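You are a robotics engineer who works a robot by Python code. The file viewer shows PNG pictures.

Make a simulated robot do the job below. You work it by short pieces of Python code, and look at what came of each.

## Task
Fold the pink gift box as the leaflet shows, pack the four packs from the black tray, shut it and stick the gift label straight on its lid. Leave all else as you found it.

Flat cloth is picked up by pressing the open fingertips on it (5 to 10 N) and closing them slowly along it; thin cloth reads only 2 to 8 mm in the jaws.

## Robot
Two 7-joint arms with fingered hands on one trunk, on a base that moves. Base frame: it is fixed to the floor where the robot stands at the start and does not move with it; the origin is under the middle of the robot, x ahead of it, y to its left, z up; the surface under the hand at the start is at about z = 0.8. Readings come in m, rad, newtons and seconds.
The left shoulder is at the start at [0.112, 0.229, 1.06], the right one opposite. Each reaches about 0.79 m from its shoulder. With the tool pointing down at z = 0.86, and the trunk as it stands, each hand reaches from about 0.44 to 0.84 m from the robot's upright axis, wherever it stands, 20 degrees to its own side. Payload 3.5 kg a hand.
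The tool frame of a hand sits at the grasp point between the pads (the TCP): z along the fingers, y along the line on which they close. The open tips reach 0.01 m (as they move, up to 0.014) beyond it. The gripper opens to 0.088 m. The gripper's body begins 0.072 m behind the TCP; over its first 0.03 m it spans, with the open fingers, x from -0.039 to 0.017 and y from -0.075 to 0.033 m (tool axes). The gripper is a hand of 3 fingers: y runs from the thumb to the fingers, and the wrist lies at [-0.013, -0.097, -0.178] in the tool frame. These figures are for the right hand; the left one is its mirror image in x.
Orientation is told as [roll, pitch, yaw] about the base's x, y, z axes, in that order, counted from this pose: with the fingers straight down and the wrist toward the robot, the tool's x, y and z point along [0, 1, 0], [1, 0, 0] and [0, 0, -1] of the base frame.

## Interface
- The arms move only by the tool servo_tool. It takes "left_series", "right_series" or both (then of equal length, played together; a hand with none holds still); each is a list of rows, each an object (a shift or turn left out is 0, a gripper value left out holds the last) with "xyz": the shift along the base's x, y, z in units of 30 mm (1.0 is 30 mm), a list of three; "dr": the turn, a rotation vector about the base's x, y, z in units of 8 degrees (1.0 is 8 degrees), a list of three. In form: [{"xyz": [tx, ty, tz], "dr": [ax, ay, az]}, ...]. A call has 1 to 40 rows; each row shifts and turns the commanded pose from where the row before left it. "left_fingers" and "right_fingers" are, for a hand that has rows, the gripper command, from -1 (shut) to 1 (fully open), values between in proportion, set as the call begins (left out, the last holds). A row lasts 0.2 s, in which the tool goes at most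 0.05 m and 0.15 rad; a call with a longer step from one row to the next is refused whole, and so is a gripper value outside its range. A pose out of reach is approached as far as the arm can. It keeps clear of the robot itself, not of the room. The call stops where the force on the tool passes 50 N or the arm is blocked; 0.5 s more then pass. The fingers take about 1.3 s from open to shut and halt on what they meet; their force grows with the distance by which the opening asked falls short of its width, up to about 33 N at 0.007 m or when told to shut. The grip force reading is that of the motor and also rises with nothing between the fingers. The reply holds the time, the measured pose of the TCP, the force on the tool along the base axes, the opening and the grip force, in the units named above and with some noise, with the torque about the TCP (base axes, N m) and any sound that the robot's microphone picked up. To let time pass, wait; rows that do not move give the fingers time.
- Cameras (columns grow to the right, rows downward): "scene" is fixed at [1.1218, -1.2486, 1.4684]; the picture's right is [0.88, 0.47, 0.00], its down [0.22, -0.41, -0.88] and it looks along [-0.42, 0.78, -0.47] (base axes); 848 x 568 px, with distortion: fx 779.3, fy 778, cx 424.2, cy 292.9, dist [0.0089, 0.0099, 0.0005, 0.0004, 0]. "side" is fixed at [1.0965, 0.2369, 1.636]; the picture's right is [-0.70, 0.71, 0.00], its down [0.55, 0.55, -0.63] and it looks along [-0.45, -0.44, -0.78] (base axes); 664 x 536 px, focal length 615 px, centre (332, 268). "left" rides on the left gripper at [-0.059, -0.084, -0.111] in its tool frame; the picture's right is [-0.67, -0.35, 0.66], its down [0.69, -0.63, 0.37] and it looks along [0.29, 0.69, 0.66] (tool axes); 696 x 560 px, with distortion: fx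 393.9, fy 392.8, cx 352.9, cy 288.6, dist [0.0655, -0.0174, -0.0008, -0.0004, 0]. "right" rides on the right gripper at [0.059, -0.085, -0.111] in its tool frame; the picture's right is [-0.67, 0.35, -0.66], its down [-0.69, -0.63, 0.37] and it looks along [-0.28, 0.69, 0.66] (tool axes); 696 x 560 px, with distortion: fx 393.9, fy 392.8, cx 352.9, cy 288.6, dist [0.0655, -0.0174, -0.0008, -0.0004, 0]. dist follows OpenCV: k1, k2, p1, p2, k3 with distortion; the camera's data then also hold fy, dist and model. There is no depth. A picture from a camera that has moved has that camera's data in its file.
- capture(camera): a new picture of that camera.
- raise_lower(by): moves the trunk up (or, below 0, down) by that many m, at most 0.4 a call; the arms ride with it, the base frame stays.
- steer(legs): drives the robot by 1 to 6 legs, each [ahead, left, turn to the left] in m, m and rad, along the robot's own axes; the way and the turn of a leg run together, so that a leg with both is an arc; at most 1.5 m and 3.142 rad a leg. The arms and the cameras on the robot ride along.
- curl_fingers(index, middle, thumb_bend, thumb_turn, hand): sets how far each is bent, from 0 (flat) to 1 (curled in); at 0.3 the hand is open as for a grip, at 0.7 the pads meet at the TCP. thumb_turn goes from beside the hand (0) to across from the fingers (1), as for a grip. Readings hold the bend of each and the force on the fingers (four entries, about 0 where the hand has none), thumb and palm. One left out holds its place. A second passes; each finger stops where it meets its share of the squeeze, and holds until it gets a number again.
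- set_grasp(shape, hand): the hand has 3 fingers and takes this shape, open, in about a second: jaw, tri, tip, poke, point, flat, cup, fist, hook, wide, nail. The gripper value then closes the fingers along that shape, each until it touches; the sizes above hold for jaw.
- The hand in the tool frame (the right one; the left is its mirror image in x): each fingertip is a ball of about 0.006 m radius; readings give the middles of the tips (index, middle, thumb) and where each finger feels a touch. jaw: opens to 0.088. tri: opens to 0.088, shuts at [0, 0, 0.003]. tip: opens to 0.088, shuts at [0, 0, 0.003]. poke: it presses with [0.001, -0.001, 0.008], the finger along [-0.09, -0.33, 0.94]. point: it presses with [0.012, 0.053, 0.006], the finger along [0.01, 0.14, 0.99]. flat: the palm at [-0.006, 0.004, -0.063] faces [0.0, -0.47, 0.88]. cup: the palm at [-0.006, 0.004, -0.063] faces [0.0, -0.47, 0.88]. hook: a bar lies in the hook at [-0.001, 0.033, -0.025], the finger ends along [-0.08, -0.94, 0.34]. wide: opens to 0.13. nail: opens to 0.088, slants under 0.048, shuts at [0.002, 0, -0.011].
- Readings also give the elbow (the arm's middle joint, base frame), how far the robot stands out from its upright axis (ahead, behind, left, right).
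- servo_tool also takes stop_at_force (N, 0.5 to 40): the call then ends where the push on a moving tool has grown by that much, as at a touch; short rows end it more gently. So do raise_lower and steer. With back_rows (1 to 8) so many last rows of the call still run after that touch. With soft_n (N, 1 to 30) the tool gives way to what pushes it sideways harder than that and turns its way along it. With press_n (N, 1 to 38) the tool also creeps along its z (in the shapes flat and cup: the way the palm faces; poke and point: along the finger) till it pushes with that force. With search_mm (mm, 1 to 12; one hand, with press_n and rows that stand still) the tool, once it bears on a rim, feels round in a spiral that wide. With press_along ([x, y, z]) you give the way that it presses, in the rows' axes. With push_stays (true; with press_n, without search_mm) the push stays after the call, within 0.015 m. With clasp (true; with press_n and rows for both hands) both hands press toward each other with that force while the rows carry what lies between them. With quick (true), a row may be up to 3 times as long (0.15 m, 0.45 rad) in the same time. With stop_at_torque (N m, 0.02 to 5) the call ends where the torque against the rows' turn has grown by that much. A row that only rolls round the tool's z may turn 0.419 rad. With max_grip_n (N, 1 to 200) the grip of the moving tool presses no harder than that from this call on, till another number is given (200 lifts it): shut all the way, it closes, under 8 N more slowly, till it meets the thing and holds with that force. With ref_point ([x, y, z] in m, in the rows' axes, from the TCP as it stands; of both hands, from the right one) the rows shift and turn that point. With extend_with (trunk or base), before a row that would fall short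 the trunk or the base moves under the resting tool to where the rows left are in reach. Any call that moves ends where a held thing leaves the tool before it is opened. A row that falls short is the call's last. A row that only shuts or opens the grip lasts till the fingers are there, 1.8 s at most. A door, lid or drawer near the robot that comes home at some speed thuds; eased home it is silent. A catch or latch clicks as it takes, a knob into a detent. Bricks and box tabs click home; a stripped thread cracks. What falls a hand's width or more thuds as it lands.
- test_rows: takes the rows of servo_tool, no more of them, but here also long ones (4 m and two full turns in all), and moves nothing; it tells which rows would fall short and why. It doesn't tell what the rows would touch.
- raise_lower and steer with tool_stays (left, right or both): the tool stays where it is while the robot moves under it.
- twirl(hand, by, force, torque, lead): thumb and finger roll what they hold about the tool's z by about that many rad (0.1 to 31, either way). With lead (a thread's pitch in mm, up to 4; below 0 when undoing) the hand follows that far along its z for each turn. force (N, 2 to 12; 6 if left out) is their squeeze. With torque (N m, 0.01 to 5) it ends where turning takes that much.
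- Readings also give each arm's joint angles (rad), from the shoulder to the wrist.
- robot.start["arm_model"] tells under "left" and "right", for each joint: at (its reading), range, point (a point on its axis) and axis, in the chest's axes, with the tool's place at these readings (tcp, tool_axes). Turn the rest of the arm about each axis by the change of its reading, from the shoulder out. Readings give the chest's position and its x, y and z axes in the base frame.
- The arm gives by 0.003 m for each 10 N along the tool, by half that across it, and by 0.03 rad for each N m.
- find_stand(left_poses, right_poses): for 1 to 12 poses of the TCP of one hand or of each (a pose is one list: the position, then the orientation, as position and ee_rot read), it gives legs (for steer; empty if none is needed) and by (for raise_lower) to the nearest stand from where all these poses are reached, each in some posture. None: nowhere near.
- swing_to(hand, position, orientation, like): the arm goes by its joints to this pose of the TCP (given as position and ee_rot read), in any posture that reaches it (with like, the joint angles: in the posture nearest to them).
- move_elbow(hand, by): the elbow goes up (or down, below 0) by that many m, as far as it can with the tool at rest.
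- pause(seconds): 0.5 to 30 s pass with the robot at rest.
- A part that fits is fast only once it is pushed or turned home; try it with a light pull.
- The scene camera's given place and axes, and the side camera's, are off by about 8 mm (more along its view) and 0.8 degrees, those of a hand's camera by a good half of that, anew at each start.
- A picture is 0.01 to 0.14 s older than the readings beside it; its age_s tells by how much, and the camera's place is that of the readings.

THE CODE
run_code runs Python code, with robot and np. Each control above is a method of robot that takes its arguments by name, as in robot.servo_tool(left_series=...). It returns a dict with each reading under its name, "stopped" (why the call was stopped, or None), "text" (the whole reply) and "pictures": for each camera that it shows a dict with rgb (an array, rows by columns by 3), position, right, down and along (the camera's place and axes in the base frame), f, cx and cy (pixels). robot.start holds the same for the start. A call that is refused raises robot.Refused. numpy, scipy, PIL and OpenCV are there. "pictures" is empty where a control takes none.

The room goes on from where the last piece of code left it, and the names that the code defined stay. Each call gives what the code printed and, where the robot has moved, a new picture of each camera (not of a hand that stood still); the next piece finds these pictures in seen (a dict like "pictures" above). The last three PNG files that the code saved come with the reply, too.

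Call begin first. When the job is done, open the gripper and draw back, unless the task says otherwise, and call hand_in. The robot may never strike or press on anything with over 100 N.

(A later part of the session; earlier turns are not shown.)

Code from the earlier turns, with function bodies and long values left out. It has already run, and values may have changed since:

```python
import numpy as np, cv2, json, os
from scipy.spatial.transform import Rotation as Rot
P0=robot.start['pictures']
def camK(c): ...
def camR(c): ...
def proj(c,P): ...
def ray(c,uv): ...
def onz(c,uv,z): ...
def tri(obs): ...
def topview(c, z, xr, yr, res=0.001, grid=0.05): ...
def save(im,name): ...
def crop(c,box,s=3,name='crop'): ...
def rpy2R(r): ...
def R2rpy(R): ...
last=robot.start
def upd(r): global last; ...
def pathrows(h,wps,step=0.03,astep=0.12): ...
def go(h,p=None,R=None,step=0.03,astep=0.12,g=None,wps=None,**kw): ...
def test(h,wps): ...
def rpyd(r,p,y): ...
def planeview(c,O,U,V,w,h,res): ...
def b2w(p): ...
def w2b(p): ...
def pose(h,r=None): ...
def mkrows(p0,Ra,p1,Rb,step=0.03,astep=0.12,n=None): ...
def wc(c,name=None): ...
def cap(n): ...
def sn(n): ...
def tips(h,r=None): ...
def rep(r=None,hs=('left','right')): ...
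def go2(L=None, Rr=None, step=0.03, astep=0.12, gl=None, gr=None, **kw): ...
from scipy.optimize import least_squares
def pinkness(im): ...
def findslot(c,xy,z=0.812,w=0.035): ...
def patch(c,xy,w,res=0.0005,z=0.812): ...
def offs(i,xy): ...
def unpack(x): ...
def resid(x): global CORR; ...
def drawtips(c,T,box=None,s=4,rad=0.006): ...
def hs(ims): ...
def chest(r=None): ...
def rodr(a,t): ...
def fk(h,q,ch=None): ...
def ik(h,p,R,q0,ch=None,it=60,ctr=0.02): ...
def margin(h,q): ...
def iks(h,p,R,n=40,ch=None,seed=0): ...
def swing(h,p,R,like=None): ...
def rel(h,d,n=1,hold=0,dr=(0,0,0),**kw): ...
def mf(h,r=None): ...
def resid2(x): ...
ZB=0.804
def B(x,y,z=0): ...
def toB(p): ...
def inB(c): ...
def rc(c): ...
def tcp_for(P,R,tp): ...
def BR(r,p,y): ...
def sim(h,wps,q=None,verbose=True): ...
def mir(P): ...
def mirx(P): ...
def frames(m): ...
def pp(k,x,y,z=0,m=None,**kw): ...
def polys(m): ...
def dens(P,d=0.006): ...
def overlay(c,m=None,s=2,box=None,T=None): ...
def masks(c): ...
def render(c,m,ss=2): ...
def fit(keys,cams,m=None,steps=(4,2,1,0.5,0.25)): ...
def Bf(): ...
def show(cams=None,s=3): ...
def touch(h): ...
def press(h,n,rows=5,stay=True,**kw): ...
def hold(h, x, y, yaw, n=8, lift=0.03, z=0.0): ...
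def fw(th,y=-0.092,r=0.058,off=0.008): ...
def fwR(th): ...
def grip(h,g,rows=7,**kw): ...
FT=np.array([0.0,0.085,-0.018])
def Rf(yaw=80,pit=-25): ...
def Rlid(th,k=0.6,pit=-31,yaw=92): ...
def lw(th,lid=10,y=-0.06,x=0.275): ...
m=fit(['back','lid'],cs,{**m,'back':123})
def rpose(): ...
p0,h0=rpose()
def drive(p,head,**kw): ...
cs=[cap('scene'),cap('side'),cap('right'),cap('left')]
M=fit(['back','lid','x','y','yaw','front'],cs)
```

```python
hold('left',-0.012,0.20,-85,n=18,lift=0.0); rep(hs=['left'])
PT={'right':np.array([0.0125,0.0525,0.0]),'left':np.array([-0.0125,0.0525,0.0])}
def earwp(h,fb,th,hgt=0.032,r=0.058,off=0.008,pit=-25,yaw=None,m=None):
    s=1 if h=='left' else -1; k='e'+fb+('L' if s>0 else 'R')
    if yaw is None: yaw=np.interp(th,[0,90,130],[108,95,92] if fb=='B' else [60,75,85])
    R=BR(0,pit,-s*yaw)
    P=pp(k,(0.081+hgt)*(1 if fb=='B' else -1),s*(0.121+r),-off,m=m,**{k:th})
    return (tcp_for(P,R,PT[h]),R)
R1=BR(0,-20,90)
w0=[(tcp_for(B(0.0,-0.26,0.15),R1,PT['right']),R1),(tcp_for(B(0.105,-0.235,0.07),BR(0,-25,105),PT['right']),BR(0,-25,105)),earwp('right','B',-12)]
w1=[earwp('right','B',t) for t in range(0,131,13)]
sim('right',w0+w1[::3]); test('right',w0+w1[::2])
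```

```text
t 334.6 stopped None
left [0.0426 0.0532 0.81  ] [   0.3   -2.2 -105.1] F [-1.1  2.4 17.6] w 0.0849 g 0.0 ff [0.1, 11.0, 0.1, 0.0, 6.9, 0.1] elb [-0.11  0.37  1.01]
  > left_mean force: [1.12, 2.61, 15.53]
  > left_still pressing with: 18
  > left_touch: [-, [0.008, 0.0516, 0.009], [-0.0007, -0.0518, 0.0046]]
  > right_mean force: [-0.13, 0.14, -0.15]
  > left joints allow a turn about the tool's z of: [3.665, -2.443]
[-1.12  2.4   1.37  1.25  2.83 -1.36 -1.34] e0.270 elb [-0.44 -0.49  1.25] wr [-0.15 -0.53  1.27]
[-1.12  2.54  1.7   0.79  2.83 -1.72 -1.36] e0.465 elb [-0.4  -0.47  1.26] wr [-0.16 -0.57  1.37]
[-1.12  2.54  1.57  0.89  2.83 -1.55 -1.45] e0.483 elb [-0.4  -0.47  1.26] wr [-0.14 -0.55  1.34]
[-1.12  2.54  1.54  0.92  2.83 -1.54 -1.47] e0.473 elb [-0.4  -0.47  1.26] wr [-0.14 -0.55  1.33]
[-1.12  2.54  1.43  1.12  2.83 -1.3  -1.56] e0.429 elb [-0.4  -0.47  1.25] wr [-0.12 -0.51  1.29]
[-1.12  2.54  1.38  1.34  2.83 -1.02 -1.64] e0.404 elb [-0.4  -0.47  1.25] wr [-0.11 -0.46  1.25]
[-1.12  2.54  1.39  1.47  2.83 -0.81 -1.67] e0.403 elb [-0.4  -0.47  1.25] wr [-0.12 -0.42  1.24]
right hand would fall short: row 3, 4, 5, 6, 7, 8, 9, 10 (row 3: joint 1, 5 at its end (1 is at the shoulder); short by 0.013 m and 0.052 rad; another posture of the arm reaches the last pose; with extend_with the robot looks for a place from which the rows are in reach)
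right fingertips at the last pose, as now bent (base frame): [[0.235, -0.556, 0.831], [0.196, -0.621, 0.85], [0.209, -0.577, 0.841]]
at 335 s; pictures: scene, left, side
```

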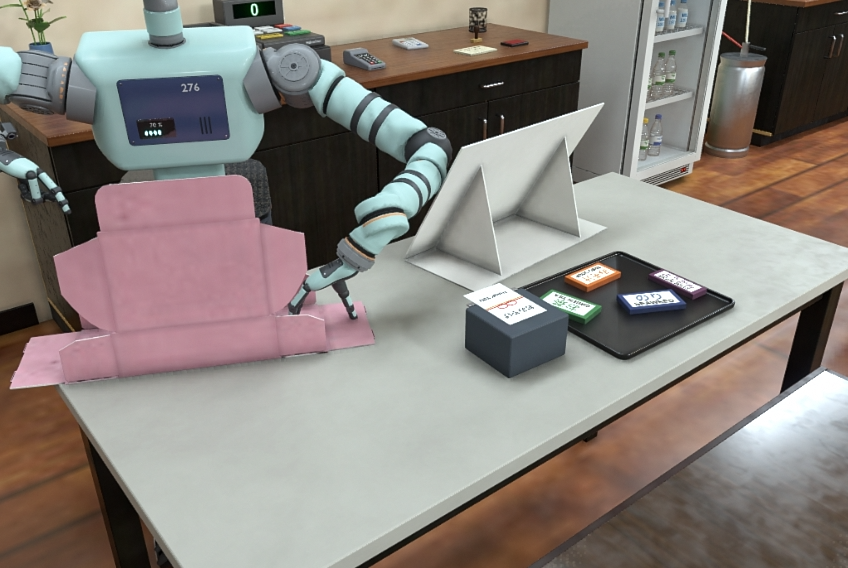

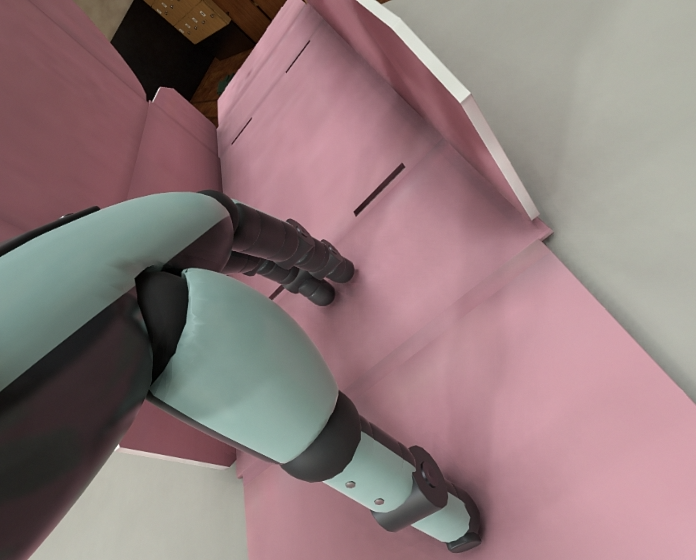

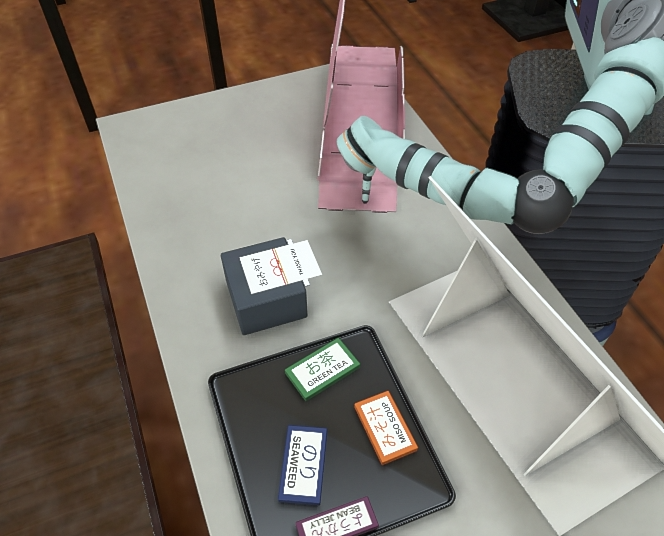

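```python
rel('left',(-0.004,-0.01,0.02),3); print(b2w(last['left_elbow']))
go('left',wps=[(B(-0.03,0.13,0.13),BR(0,0,-75))]); print(b2w(last['left_elbow']))
go('left',wps=[(B(-0.07,0.11,0.20),BR(0,0,-55))]); rep()
S1,D1=cap('scene'),cap('side'); S0,D0=wc(P0['scene'],'scene'),wc(P0['side'],'side')
print('base back right',onz(D0,[(400,295)],0.805),onz(D1,[(389,301)],0.805))
print('top right',tri([(S0,(452,144)),(D0,(444,171))]))
save(np.hstack([crop(D0,(360,150,664,536),2,None),crop(D1,(360,150,664,536),2,None)]),'a')
```

```text
[-0.1033  0.3587  1.0111]
[-0.0809  0.3572  1.0743]
t 338.6 stopped None
left [-0.0427 -0.0142  1.0047] [ -0.2  -0.2 -75.2] F [ 0.2 -0.5  0.5] w 0.0793 g 0.2 ff [0.0, 0.1, 0.0, 0.0, 0.1, 0.0] elb [-0.08  0.37  1.13]
right [-0.2498 -0.3082  0.9834] [  0.1 -10.1  29.8] F [0.1 0.4 0.4] w 0.0806 g 0.1 ff [0.0, 0.0, 0.0, 0.0, 0.1, 0.1] elb [-0.6  -0.51  1.21]
  > left joints allow a turn about the tool's z of: [1.396, -2.443]
base back right [[0.0716 0.3301 0.805 ]] [[0.0935 0.3363 0.805 ]]
top right (array([0.0293, 0.3232, 1.0667]), [0.1, 0.2])
at 339 s; pictures: scene, left, side, a.png
```

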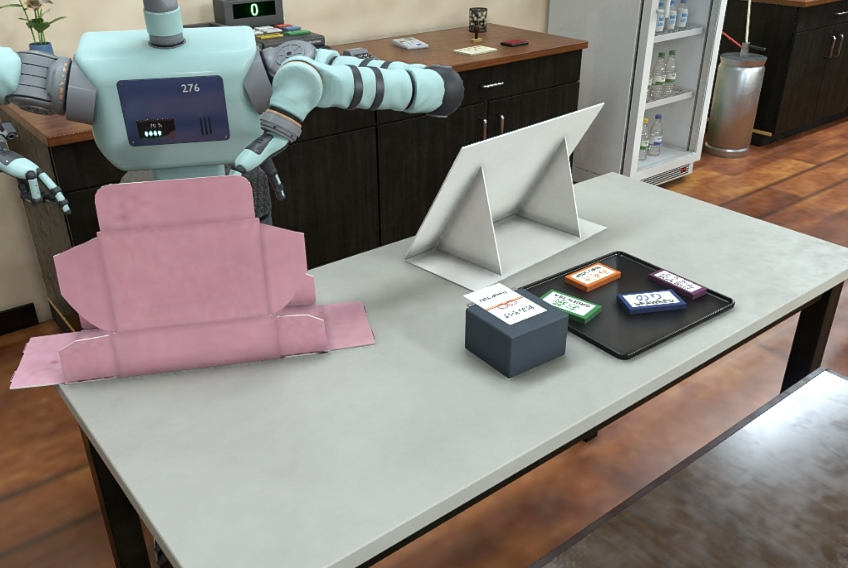

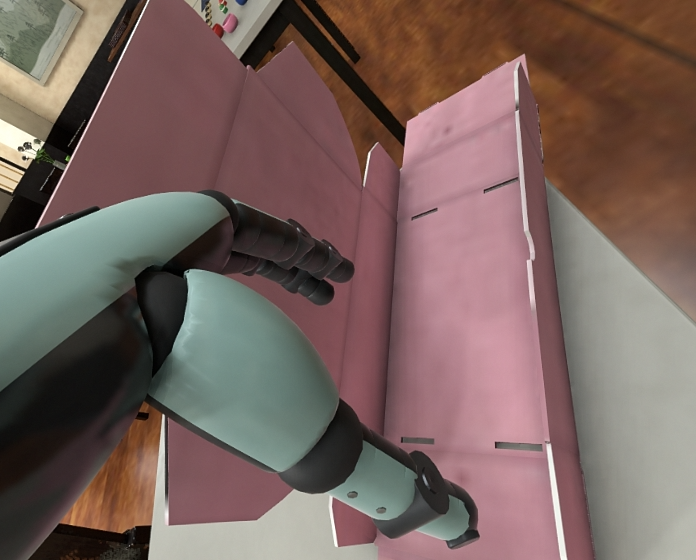

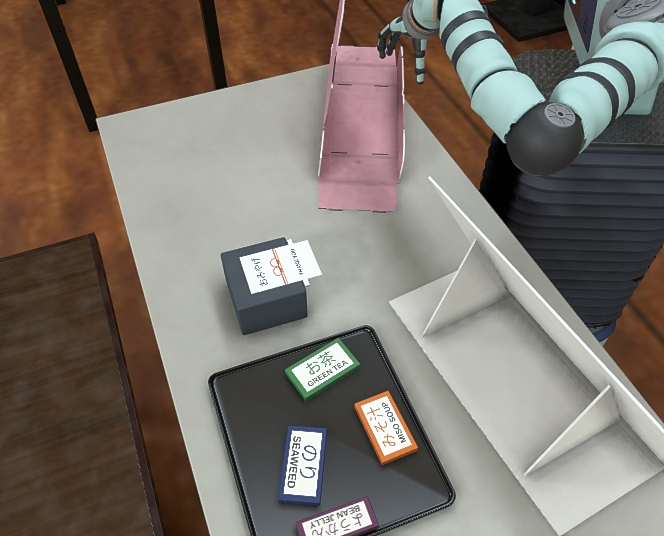

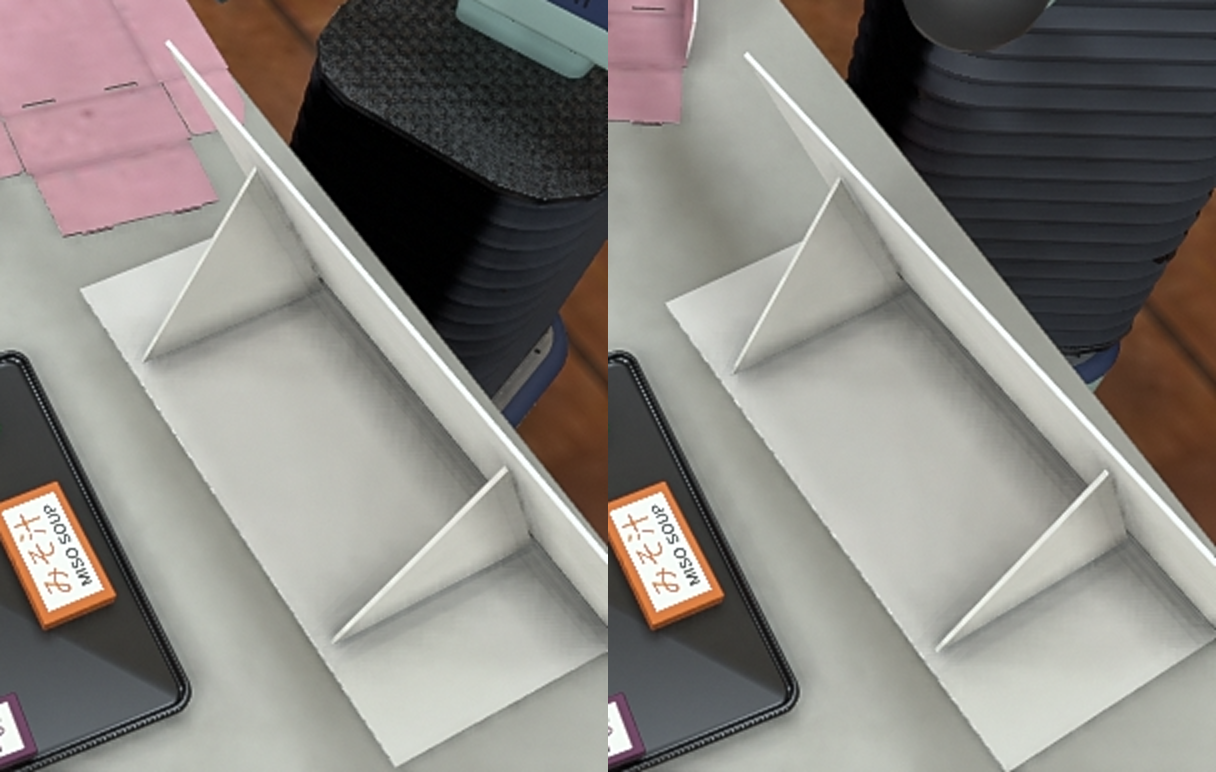

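```python
drive((-0.53,-0.19),0)
LB=[np.array([-0.078,0.308,0.805]),np.array([0.052,0.327,1.067])]; LD=np.array([-0.157,0.988,0])
LP=np.array([LB[0]+(LB[1]-LB[0])*a+LD*b for a in np.linspace(0,1,10) for b in np.linspace(0,0.42,12)]+[np.array([0.093,0.336,0.805])+LD*b for b in np.linspace(0,0.42,6)])
def segd(a,b,P):
    d=b-a; t=np.clip((P-a)@d/(d@d),0,1); return np.linalg.norm(P-(a+t[:,None]*d),axis=1).min()
def leafclear(q,h='left'):
    p,R,P,A=fk(h,q); s=1 if h=='right' else -1
    cam=p+R@np.array([0.059*s,-0.085,-0.111])
    return min(segd(P[1],P[3],LP)-0.075,segd(P[3],P[5],LP)-0.07,segd(P[5],P[6],LP)-0.055,segd(P[6],p,LP)-0.05,segd(P[6],cam,LP)-0.03)
def sim(h,wps,q=None,verbose=True):
    if q is None: q=np.array(last[h+'_joint angles'])
    p,R=fk(h,q)[:2]
    for p1,R1 in wps:
        rv=Rot.from_matrix(R1@R.T).as_rotvec()
        for t in np.linspace(0,1,6)[1:]:
            q,e=ik(h,p+(np.array(p1)-p)*t,Rot.from_rotvec(rv*t).as_matrix()@R,q)
        p,R=np.array(p1),R1
        P=fk(h,q)[2]
        if verbose: print(q.round(2),'e%.3f'%e,'elb',P[3].round(2),'wr',P[5].round(2),'leaf %.2f'%leafclear(q,h))
    return q
rep(); print(last['right_joint angles'])
sim('left',[(B(-0.012,0.2,0.01),BR(0,0,-85))])
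q,e=ik('right',*w0[0],[0.6,0.9,-0.4,1.9,1.7,-1.0,-0.2]); print(q,e)
q0=np.array(last['right_joint angles'])
for t in np.linspace(0,1,6): print(toB(fk('right',q0+(q-q0)*t)[0]))
sim('right',w0+w1[::3]+[earwp('right','F',t) for t in(-10,45,90,130)],q)
```

```text
robot (array([-0.5306, -0.1821]), np.float64(0.023997581998084883)) None
t 343.3 stopped None
left [-0.1001 -0.056   1.0049] [ -0.1   0.  -55.4] F [-0.7  0.1 -0.2] w 0.0793 g 0.1 ff [0.0, 0.0, 0.1, 0.1, 0.0, 0.0] elb [-0.26  0.29  1.13]
right [-0.1916 -0.403   0.984 ] [  0.1 -10.1  49.7] F [0.2 0.6 0.1] w 0.0806 g 0.0 ff [0.0, 0.0, 0.0, 0.0, 0.0, 0.0] elb [-0.45 -0.71  1.21]
[-0.937, 1.822, 1.035, 2.519, 1.735, -0.572, 0.274]
[ 1.15  0.74 -0.81  0.88  2.38 -1.82 -1.06] e0.000 elb [-0.2   0.19  1.03] wr [0.08 0.14 0.99] leaf 0.10
[ 0.2515  1.2634 -0.0583  2.0413  2.2976 -1.1412 -0.5281] 0.0002756518727999868
[-0.0776 -0.3051  0.1827]
[-0.0371 -0.3414  0.1818]
[-0.0109 -0.3646  0.1743]
[ 0.0047 -0.3678  0.1603]
[ 0.0124 -0.3484  0.1443]
[ 0.0123 -0.3092  0.1321]
[ 0.25  1.26 -0.06  2.04  2.3  -1.14 -0.53] e0.000 elb [-0.41 -0.71  1.03] wr [-0.15 -0.58  1.07] leaf 0.70
[ 0.76  0.88 -0.37  1.15  2.55 -1.67 -0.95] e0.000 elb [-0.28 -0.62  0.98] wr [ 0.01 -0.61  0.97] leaf 0.71
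[ 0.83  0.72 -0.44  1.03  2.45 -1.64 -1.02] e0.000 elb [-0.25 -0.58  0.96] wr [ 0.03 -0.55  0.93] leaf 0.65
[ 0.79  0.74 -0.43  1.11  2.44 -1.61 -1.  ] e0.000 elb [-0.27 -0.59  0.96] wr [ 0.02 -0.55  0.93] leaf 0.65
[ 0.61  0.79 -0.4   1.44  2.28 -1.36 -0.91] e0.000 elb [-0.31 -0.61  0.94] wr [-0.04 -0.53  0.93] leaf 0.63
[ 0.53  0.77 -0.43  1.63  2.07 -1.15 -0.79] e0.000 elb [-0.33 -0.61  0.93] wr [-0.07 -0.49  0.93] leaf 0.59
[ 0.57  0.72 -0.48  1.65  1.9  -1.03 -0.68] e0.000 elb [-0.32 -0.59  0.92] wr [-0.07 -0.45  0.93] leaf 0.55
[-0.21  0.6  -0.34  2.47  0.73 -0.89  0.16] e0.000 elb [-0.55 -0.59  0.88] wr [-0.32 -0.43  0.93] leaf 0.58
[ 0.05  0.79 -0.34  2.29  1.03 -0.81  0.07] e0.000 elb [-0.47 -0.63  0.9 ] wr [-0.24 -0.45  0.94] leaf 0.59
[ 0.28  0.81 -0.46  2.13  1.22 -0.79 -0.06] e0.000 elb [-0.4  -0.63  0.91] wr [-0.19 -0.44  0.94] leaf 0.56
[ 0.46  0.79 -0.57  2.    1.43 -0.8  -0.25] e0.000 elb [-0.35 -0.61  0.92] wr [-0.15 -0.41  0.94] leaf 0.52
at 343 s; pictures: scene, right, left, side
```

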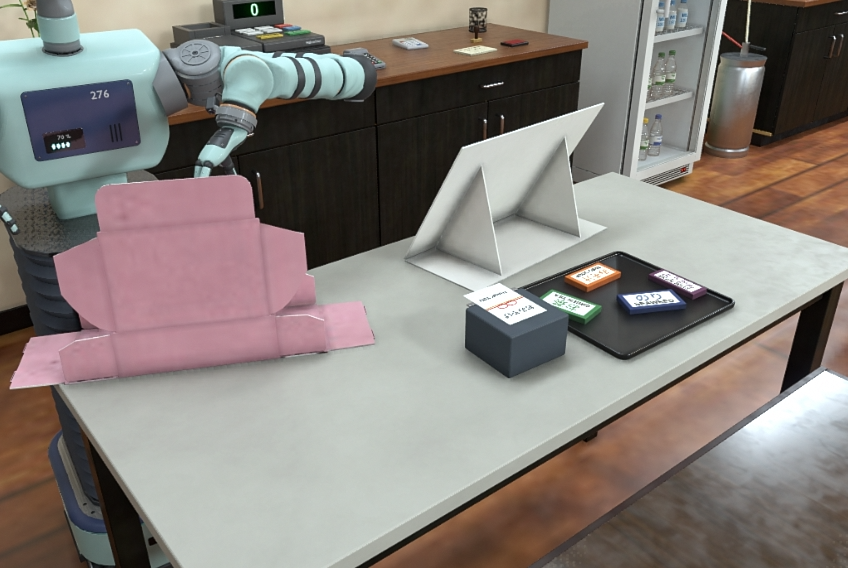

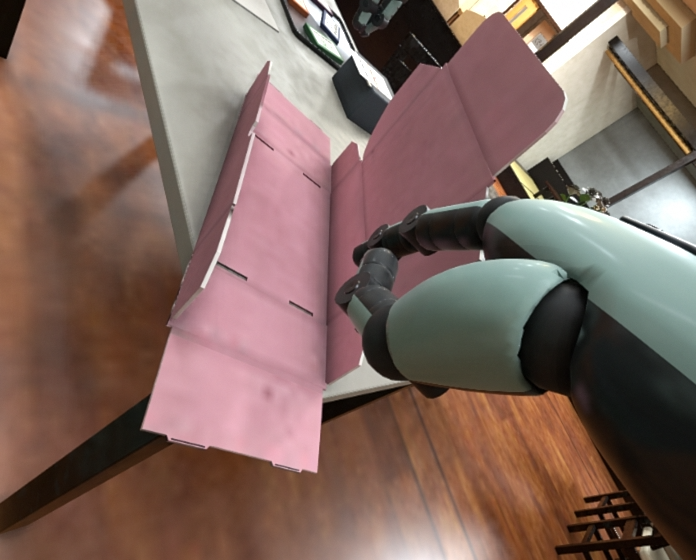

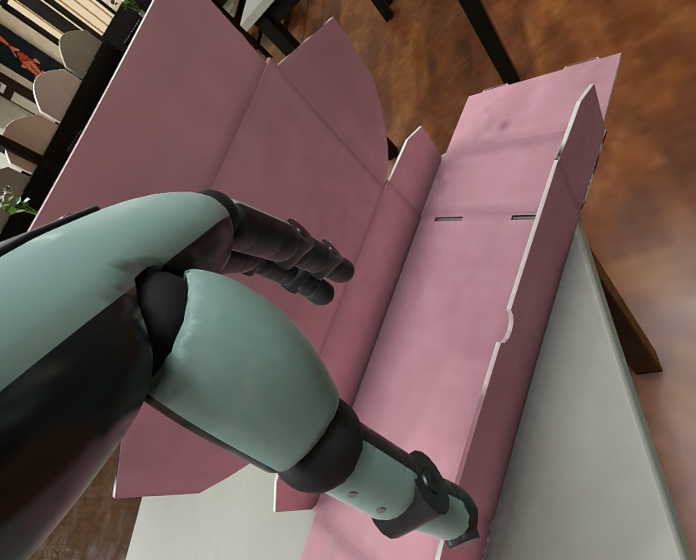

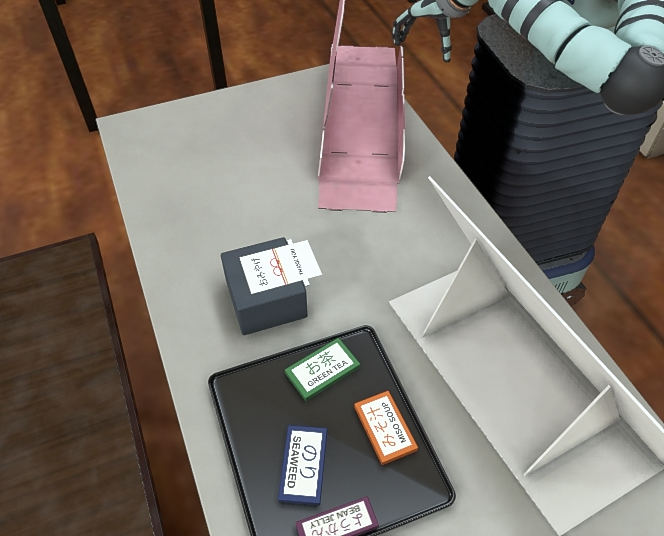

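```python
swing('right',*w0[0],like=q); print(last['right_joint angles'])
hold('left',-0.015,0.195,-85,n=18,lift=0.0); rep(); print('leaf',leafclear(last['left_joint angles']))
go('right',wps=w0[1:]); go('right',wps=w0[2:]); print(toB(tips('right')),last['right_finger forces'])
go('right',wps=w1[:6],step=0.005); print(toB(tips('right')[0]),last['right_finger forces'],last.get('right_touch'))
cs=[cap('scene'),cap('side'),cap('right'),cap('left')]; m=fit(['eBR','back','lid'],cs,{**M,'eBR':65})
for i,c in enumerate([cs[0],cs[2]]): save(overlay(c,m,2.5 if i==0 else 1.5),'o%d'%i)
```

```text
[0.241, 1.264, -0.037, 2.058, 2.295, -1.145, -0.515]
t 354.0 stopped None
left [0.036  0.0482 0.8101] [   0.2   -1.9 -105.3] F [ 0.3  4.6 18.2] w 0.0778 g 0.0 ff [0.0, 11.9, 0.0, 0.1, 6.6, 0.1] elb [-0.21  0.19  1.01]
right [-0.1122 -0.4353  0.9351] [  0.  -20.1  69.8] F [ 0.2 -0.7  0.5] w 0.0806 g 0.2 ff [0.0, 0.0, 0.0, 0.1, 0.1, 0.0] elb [-0.41 -0.71  1.03]
  > left_mean force: [0.93, 2.39, 15.51]
  > left_still pressing with: 18
  > left_touch: [-, [0.0078, 0.0529, 0.0086], [-0.0024, -0.0551, 0.0063]]
  > right_mean force: [0.3, 0.03, 0.03]
  > left joints allow a turn about the tool's z of: [0.524, -3.142]
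leaf 0.09262355120288285
[[ 0.0977 -0.1767  0.0302]
 [ 0.1394 -0.2399  0.0496]
 [ 0.1062 -0.2089  0.0407]] [0.1, 0.0, 0.0, 0.0, 0.0, 0.1]
[ 0.0271 -0.154   0.026 ] [1.5, 0.0, 0.0, 0.1, 0.0, 0.0] [[0.0153, 0.0565, 0.0039], None, None]
cost 4010 {'eBR': 81.1, 'back': 95.6, 'lid': -1.5}
at 362 s; pictures: scene, right, left, side, o0.png, o1.png
```

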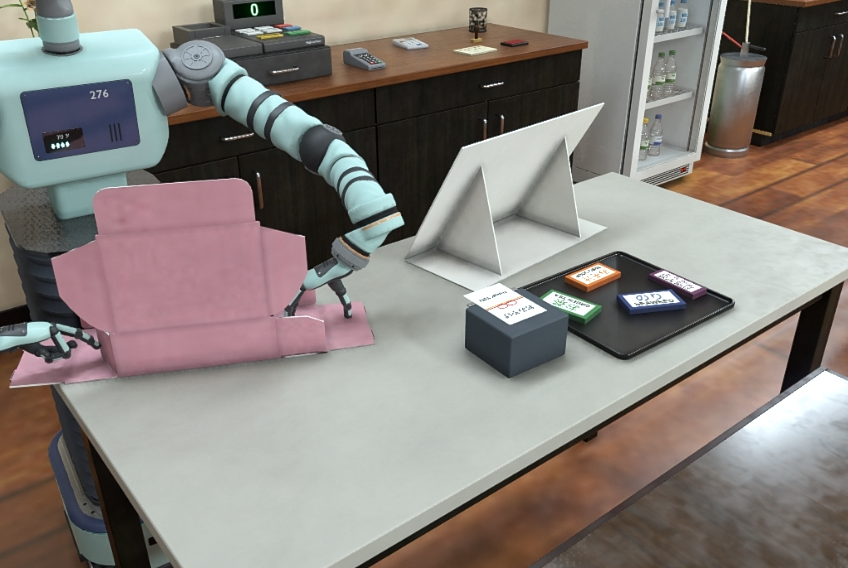

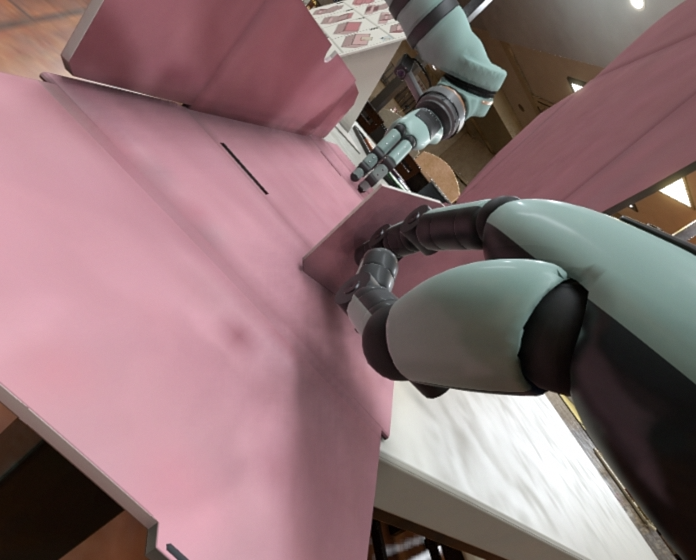

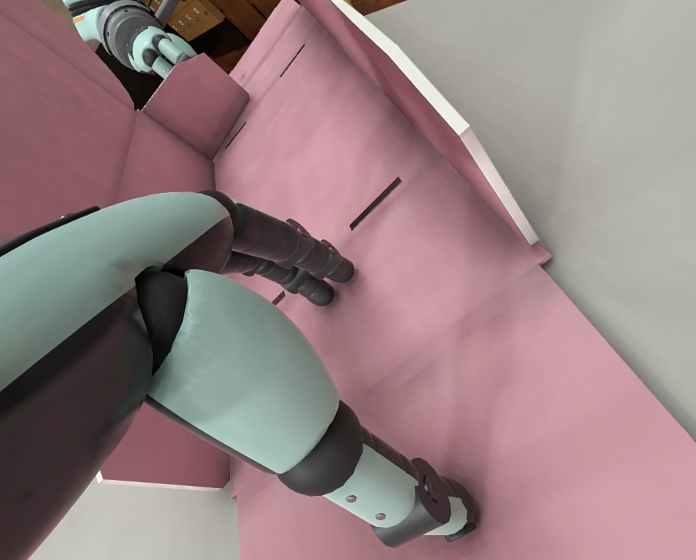

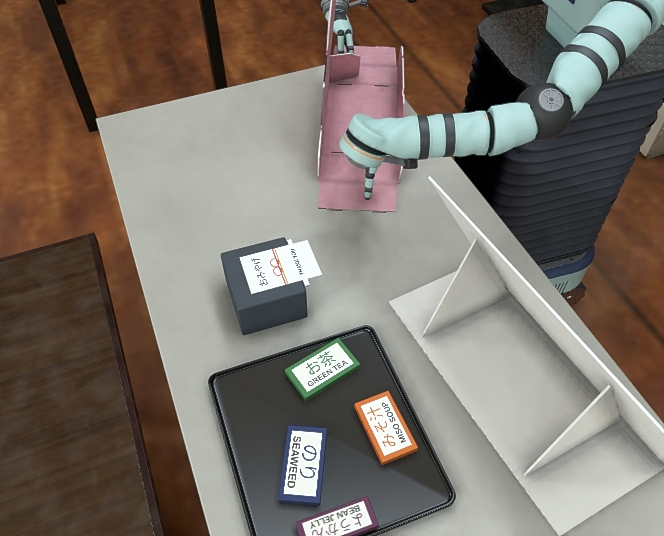

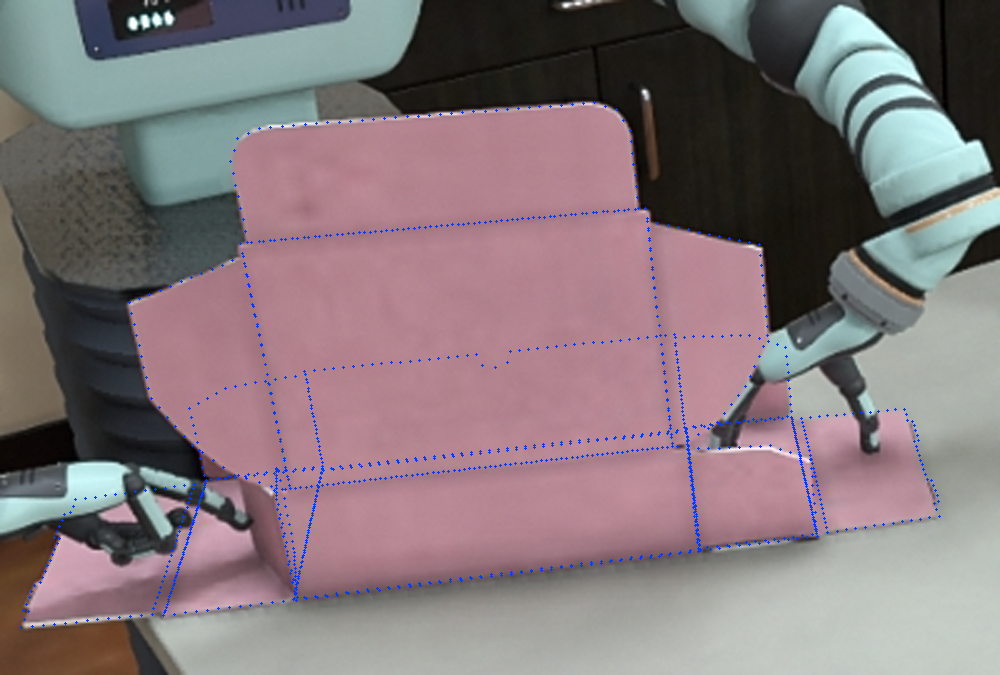

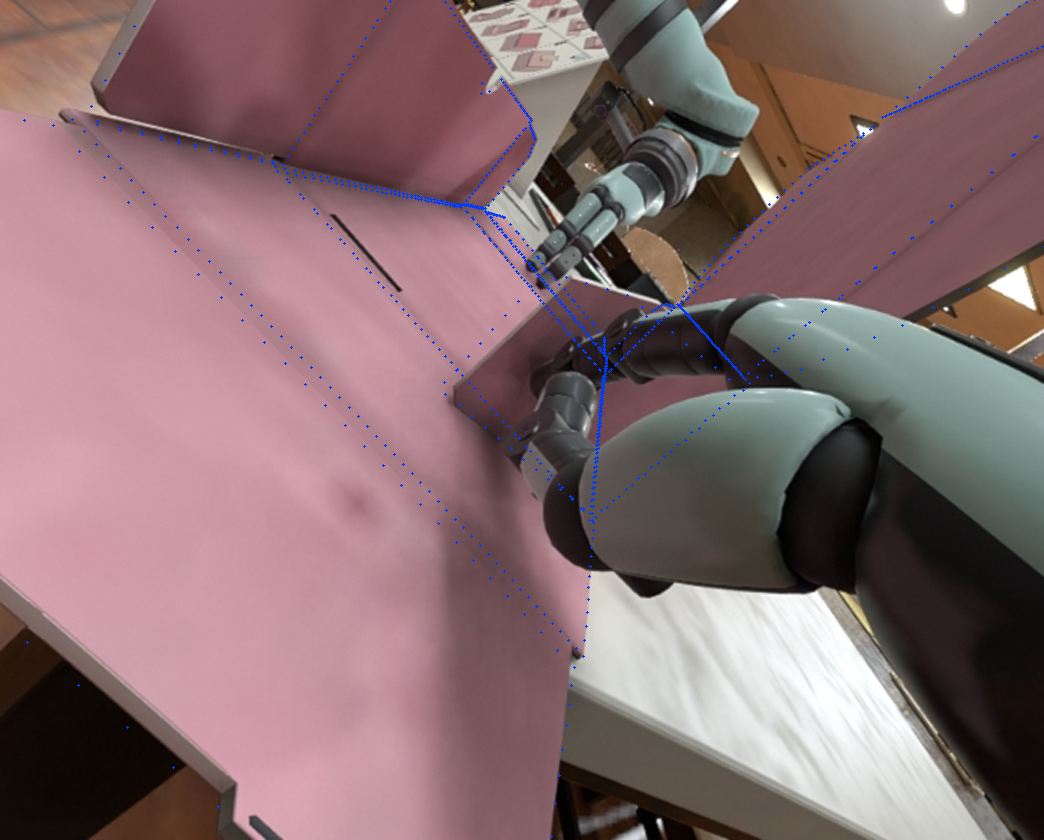

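```python
M.update(back=93.5,lid=0.5)
go('right',wps=[earwp('right','B',t) for t in (78,91,104,117,129)],step=0.005); print(toB(tips('right')[0]),last['right_finger forces'],last.get('right_touch'))
a=crop(cap('left'),(60,0,360,220),3,None)
go('right',wps=[earwp('right','B',t) for t in (115,100,85,70)],step=0.007)
rel('right',Bf()[1]@[0,-0.04,0.02],4)
cL=cap('left'); M['eBR']=95
save(hs([a,overlay(cL,M,3,(60,0,360,220))]),'a'); save(overlay(cap('right'),M,1.5),'o1')
```

```text
[ 0.0309 -0.0896  0.0269] [0.9, 0.1, 0.0, 0.1, 0.0, 0.1] [[0.0087, 0.0586, 0.0047], None, None]
at 374 s; pictures: scene, right, side, a.png, o1.png
```

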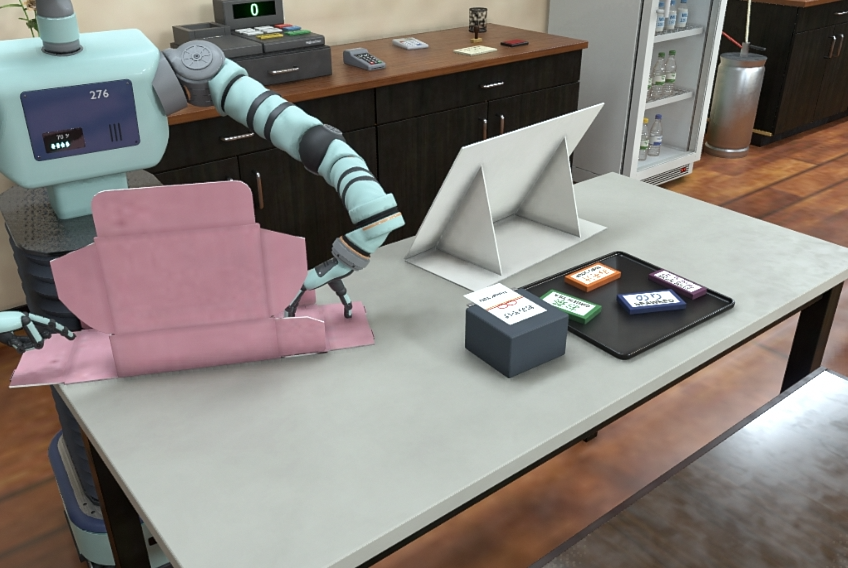

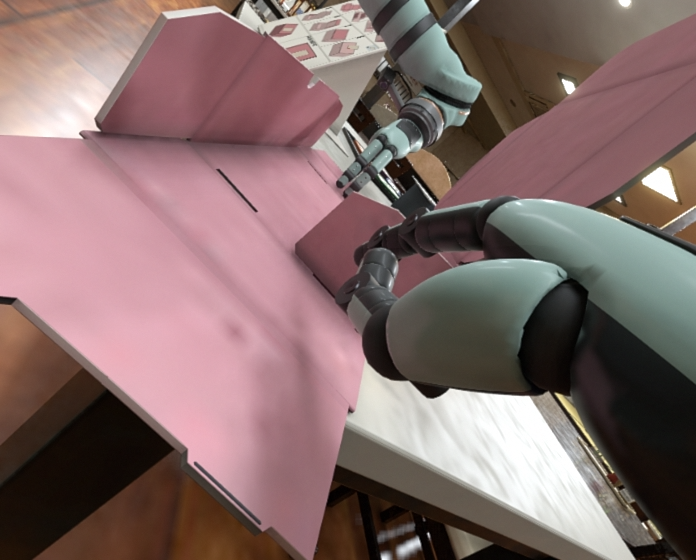

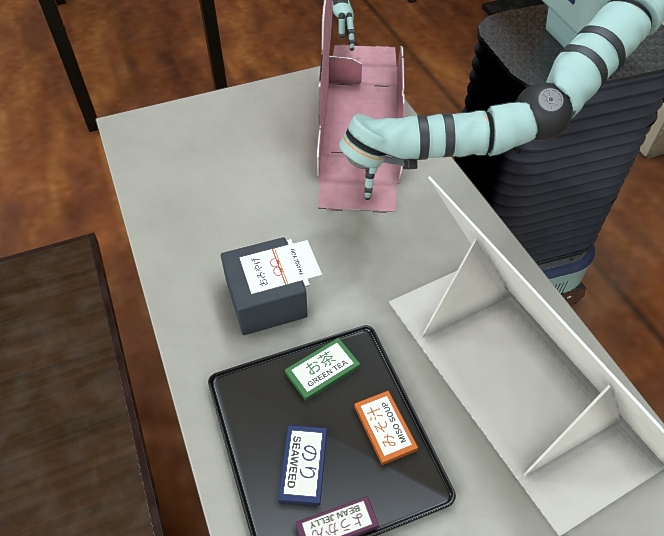

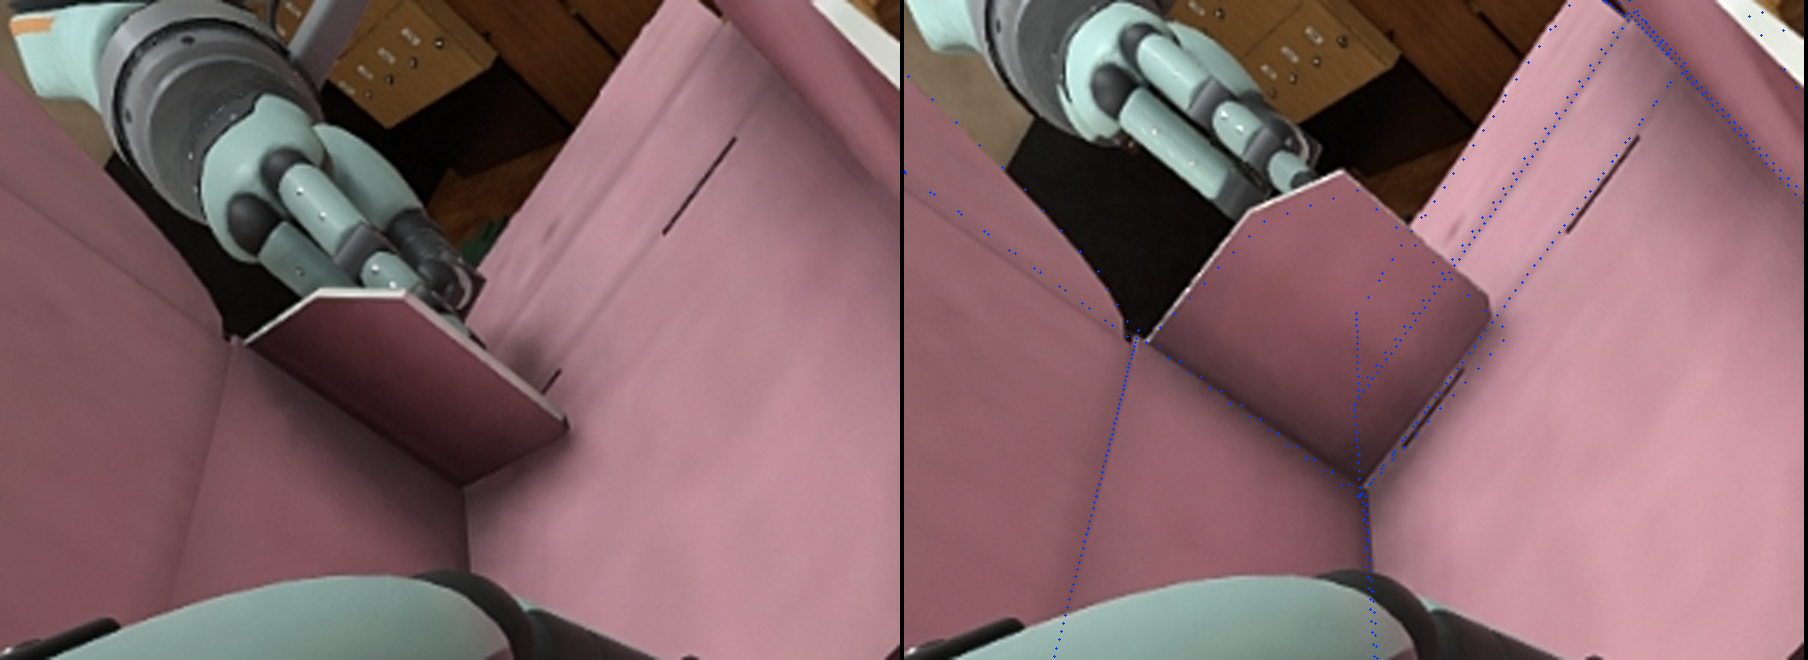

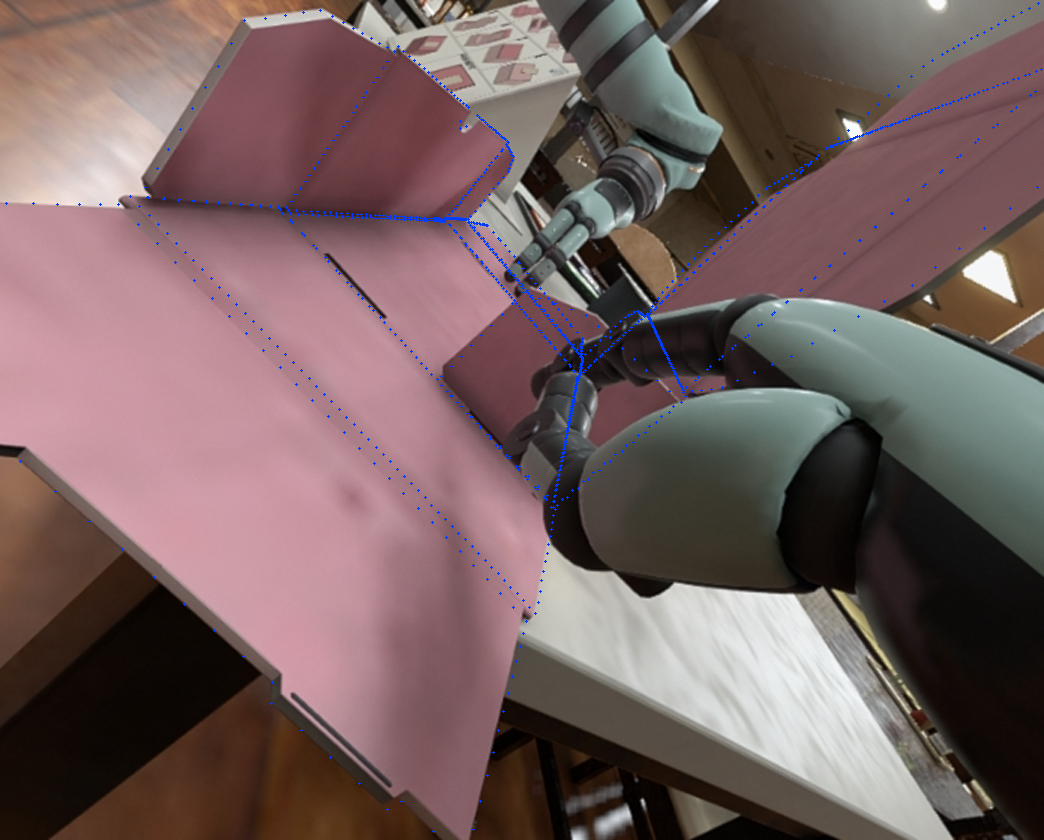

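```python
def pfit(keys,pts,m=None):
    m=dict(m or M)
    def r(x):
        mm={**m,**dict(zip(keys,x))}; return np.concatenate([proj(c,pp(k,*xy,m=mm))[0]-uv for c,k,xy,uv in pts])
    s=least_squares(r,[m[k] for k in keys],x_scale=[0.001 if k in('x','y','z') else 1 for k in keys]); m.update(zip(keys,s.x)); print({k:round(float(m[k]),4 if k in 'xyz' else 1) for k in keys},'res',r(s.x).round(1)); return m
M=fit(['back','lid','x','y','yaw','front'],[cap('scene'),cap('side'),cL])
M=pfit(['eBR','back'],[(cL,'eBR',(0.086,-0.196),(254.3,98.3)),(cL,'eBR',(0.136,-0.196),(206.3,57))])
Ra=BR(0,-25,75)
w0=[(tcp_for(B(0.0,-0.235,0.06),Ra,PT['right']),Ra),(tcp_for(B(-0.105,-0.225,0.05),BR(0,-25,70),PT['right']),BR(0,-25,70)),earwp('right','F',-12,yaw=68)]
w1=[earwp('right','F',t,yaw=np.interp(t,[0,130],[68,85])) for t in list(range(0,120,13))+[131]]
sim('right',w0+w1[::3]); test('right',w0+w1[::2])
```

```text
cost 1906 {'back': 93.5, 'lid': -1.8, 'x': -0.0159, 'y': -0.1426, 'yaw': -20.2, 'front': 85.5}
{'eBR': 77.0, 'back': 92.6} res [-0.9  1.6 -0.1 -0.4]
[ 0.06  1.03 -0.15  2.1   1.78 -0.78 -0.49] e0.000 elb [-0.45 -0.68  0.96] wr [-0.2  -0.55  0.96] leaf 0.67
[-0.27  0.89 -0.15  2.46  1.24 -0.73 -0.18] e0.000 elb [-0.55 -0.65  0.94] wr [-0.31 -0.49  0.95] leaf 0.63
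[-0.16  0.67 -0.29  2.41  1.01 -0.87 -0.04] e0.000 elb [-0.53 -0.6   0.89] wr [-0.29 -0.45  0.93] leaf 0.59
[-0.13  0.7  -0.28  2.38  1.04 -0.87 -0.05] e0.000 elb [-0.52 -0.61  0.89] wr [-0.28 -0.45  0.93] leaf 0.59
[ 0.05  0.8  -0.3   2.24  1.27 -0.83 -0.15] e0.000 elb [-0.46 -0.63  0.91] wr [-0.23 -0.47  0.94] leaf 0.59
[ 0.24  0.79 -0.38  2.1   1.4  -0.86 -0.23] e0.000 elb [-0.41 -0.63  0.91] wr [-0.18 -0.46  0.94] leaf 0.57
[ 0.38  0.73 -0.46  2.    1.45 -0.9  -0.27] e0.000 elb [-0.37 -0.61  0.9 ] wr [-0.15 -0.43  0.94] leaf 0.53
every row is in reach
right fingertips at the last pose, as now bent (base frame): [[0.196, -0.511, 0.84], [0.148, -0.57, 0.858], [0.166, -0.528, 0.849]]
at 378 s; pictures: scene, side
```

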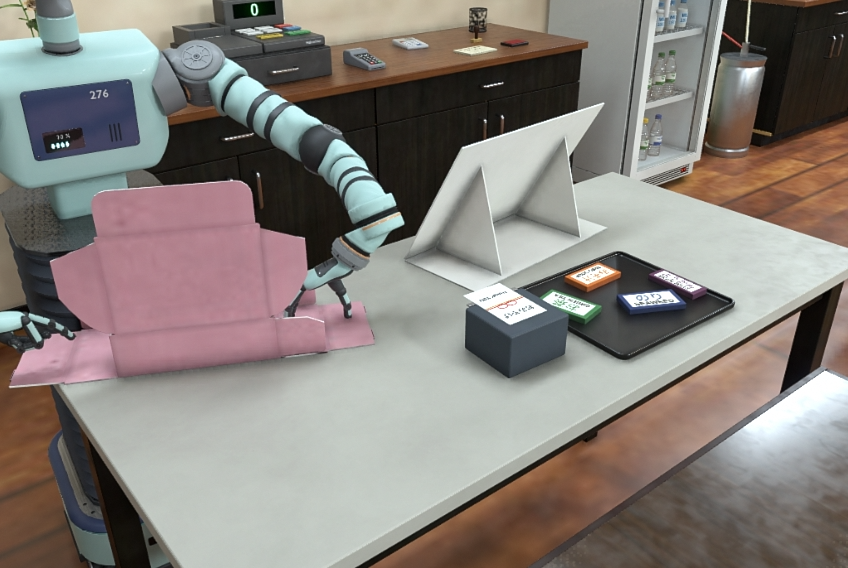

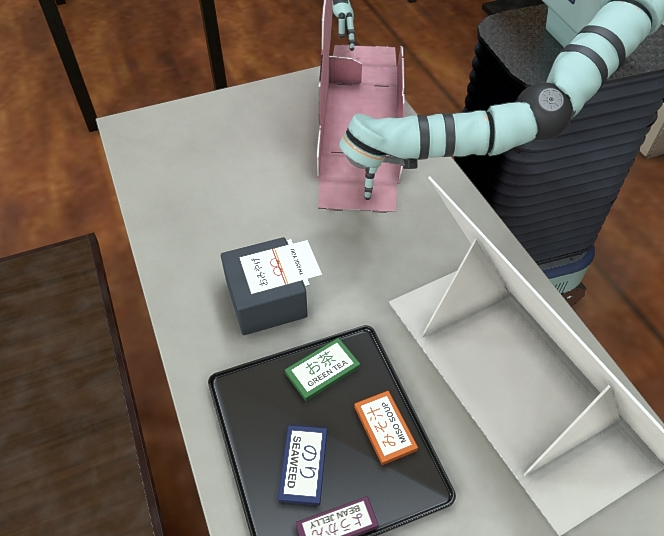

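```python
cR=cap('right')
for a,b in (((254.3,98.3),(298,240)),((206.3,57),(352,193))):
    X_,e=tri([(cL,np.array(a)),(cR,np.array(b))]); print(toB(X_),e)
print(toB(onz(cR,[(217,169),(257,212)],ZB)),toB(onz(cL,[(305,46),(281.3,78)],ZB)))
save(crop(cR,(200,140,460,340),4,None),'a')
```

```text
[ 0.0017 -0.1146  0.0069] [0.4, 0.5]
[ 0.0026 -0.1215  0.0527] [0.3, 0.4]
[[-0.0598 -0.117   0.    ]
 [-0.0268 -0.1162  0.    ]] [[-0.0604 -0.1115  0.    ]
 [-0.028  -0.1112  0.    ]]
at 380 s; pictures: a.png
```

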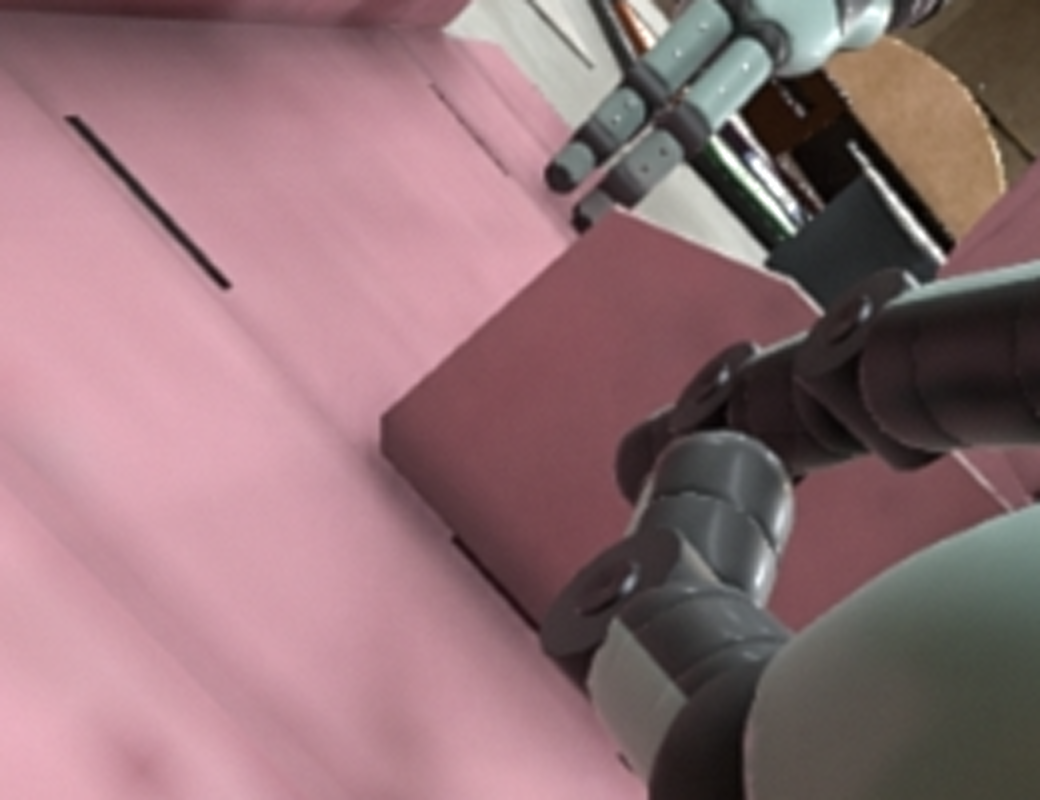

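```python
M['eBR']=92; M['back']=92; M['lid']=0
go('right',wps=w0); go('right',wps=w0[2:]); print(toB(tips('right')[0]),last['right_finger forces'])
w1=[earwp('right','F',t,yaw=np.interp(t,[0,130],[68,85]),m={**M,'front':90}) for t in list(range(0,120,13))+[130]]
go('right',wps=w1,step=0.005); print(toB(tips('right')[0]),last['right_finger forces'],last.get('right_touch'))
a=crop(cap('left'),(160,0,460,220),3,None)
go('right',wps=[earwp('right','F',t,yaw=82) for t in (115,100,85,70)],step=0.007)
go('right',tcp_for(B(-0.01,-0.19,0.06),BR(0,-20,85),PT['right']),BR(0,-20,85))
cL=cap('left'); M['eFR']=92; M=fit(['back','lid','x','y','yaw','front'],[cap('scene'),cap('side'),cL,cap('right')])
save(hs([a,overlay(cL,M,3,(160,0,460,220))]),'a'); save(overlay(cap('right'),M,1.5),'o1')
```

```text
[-0.0991 -0.1751  0.0308] [0.1, 0.0, 0.1, 0.1, 0.0, 0.0]
[-0.0326 -0.0879  0.032 ] [1.0, 0.0, 0.0, 0.0, 0.0, 0.1] [[0.0159, 0.0589, 0.0041], None, None]
cost 3101 {'back': 92.8, 'lid': -0.4, 'x': -0.0159, 'y': -0.1406, 'yaw': -20.4, 'front': 84.8}
at 400 s; pictures: scene, right, side, a.png, o1.png
```

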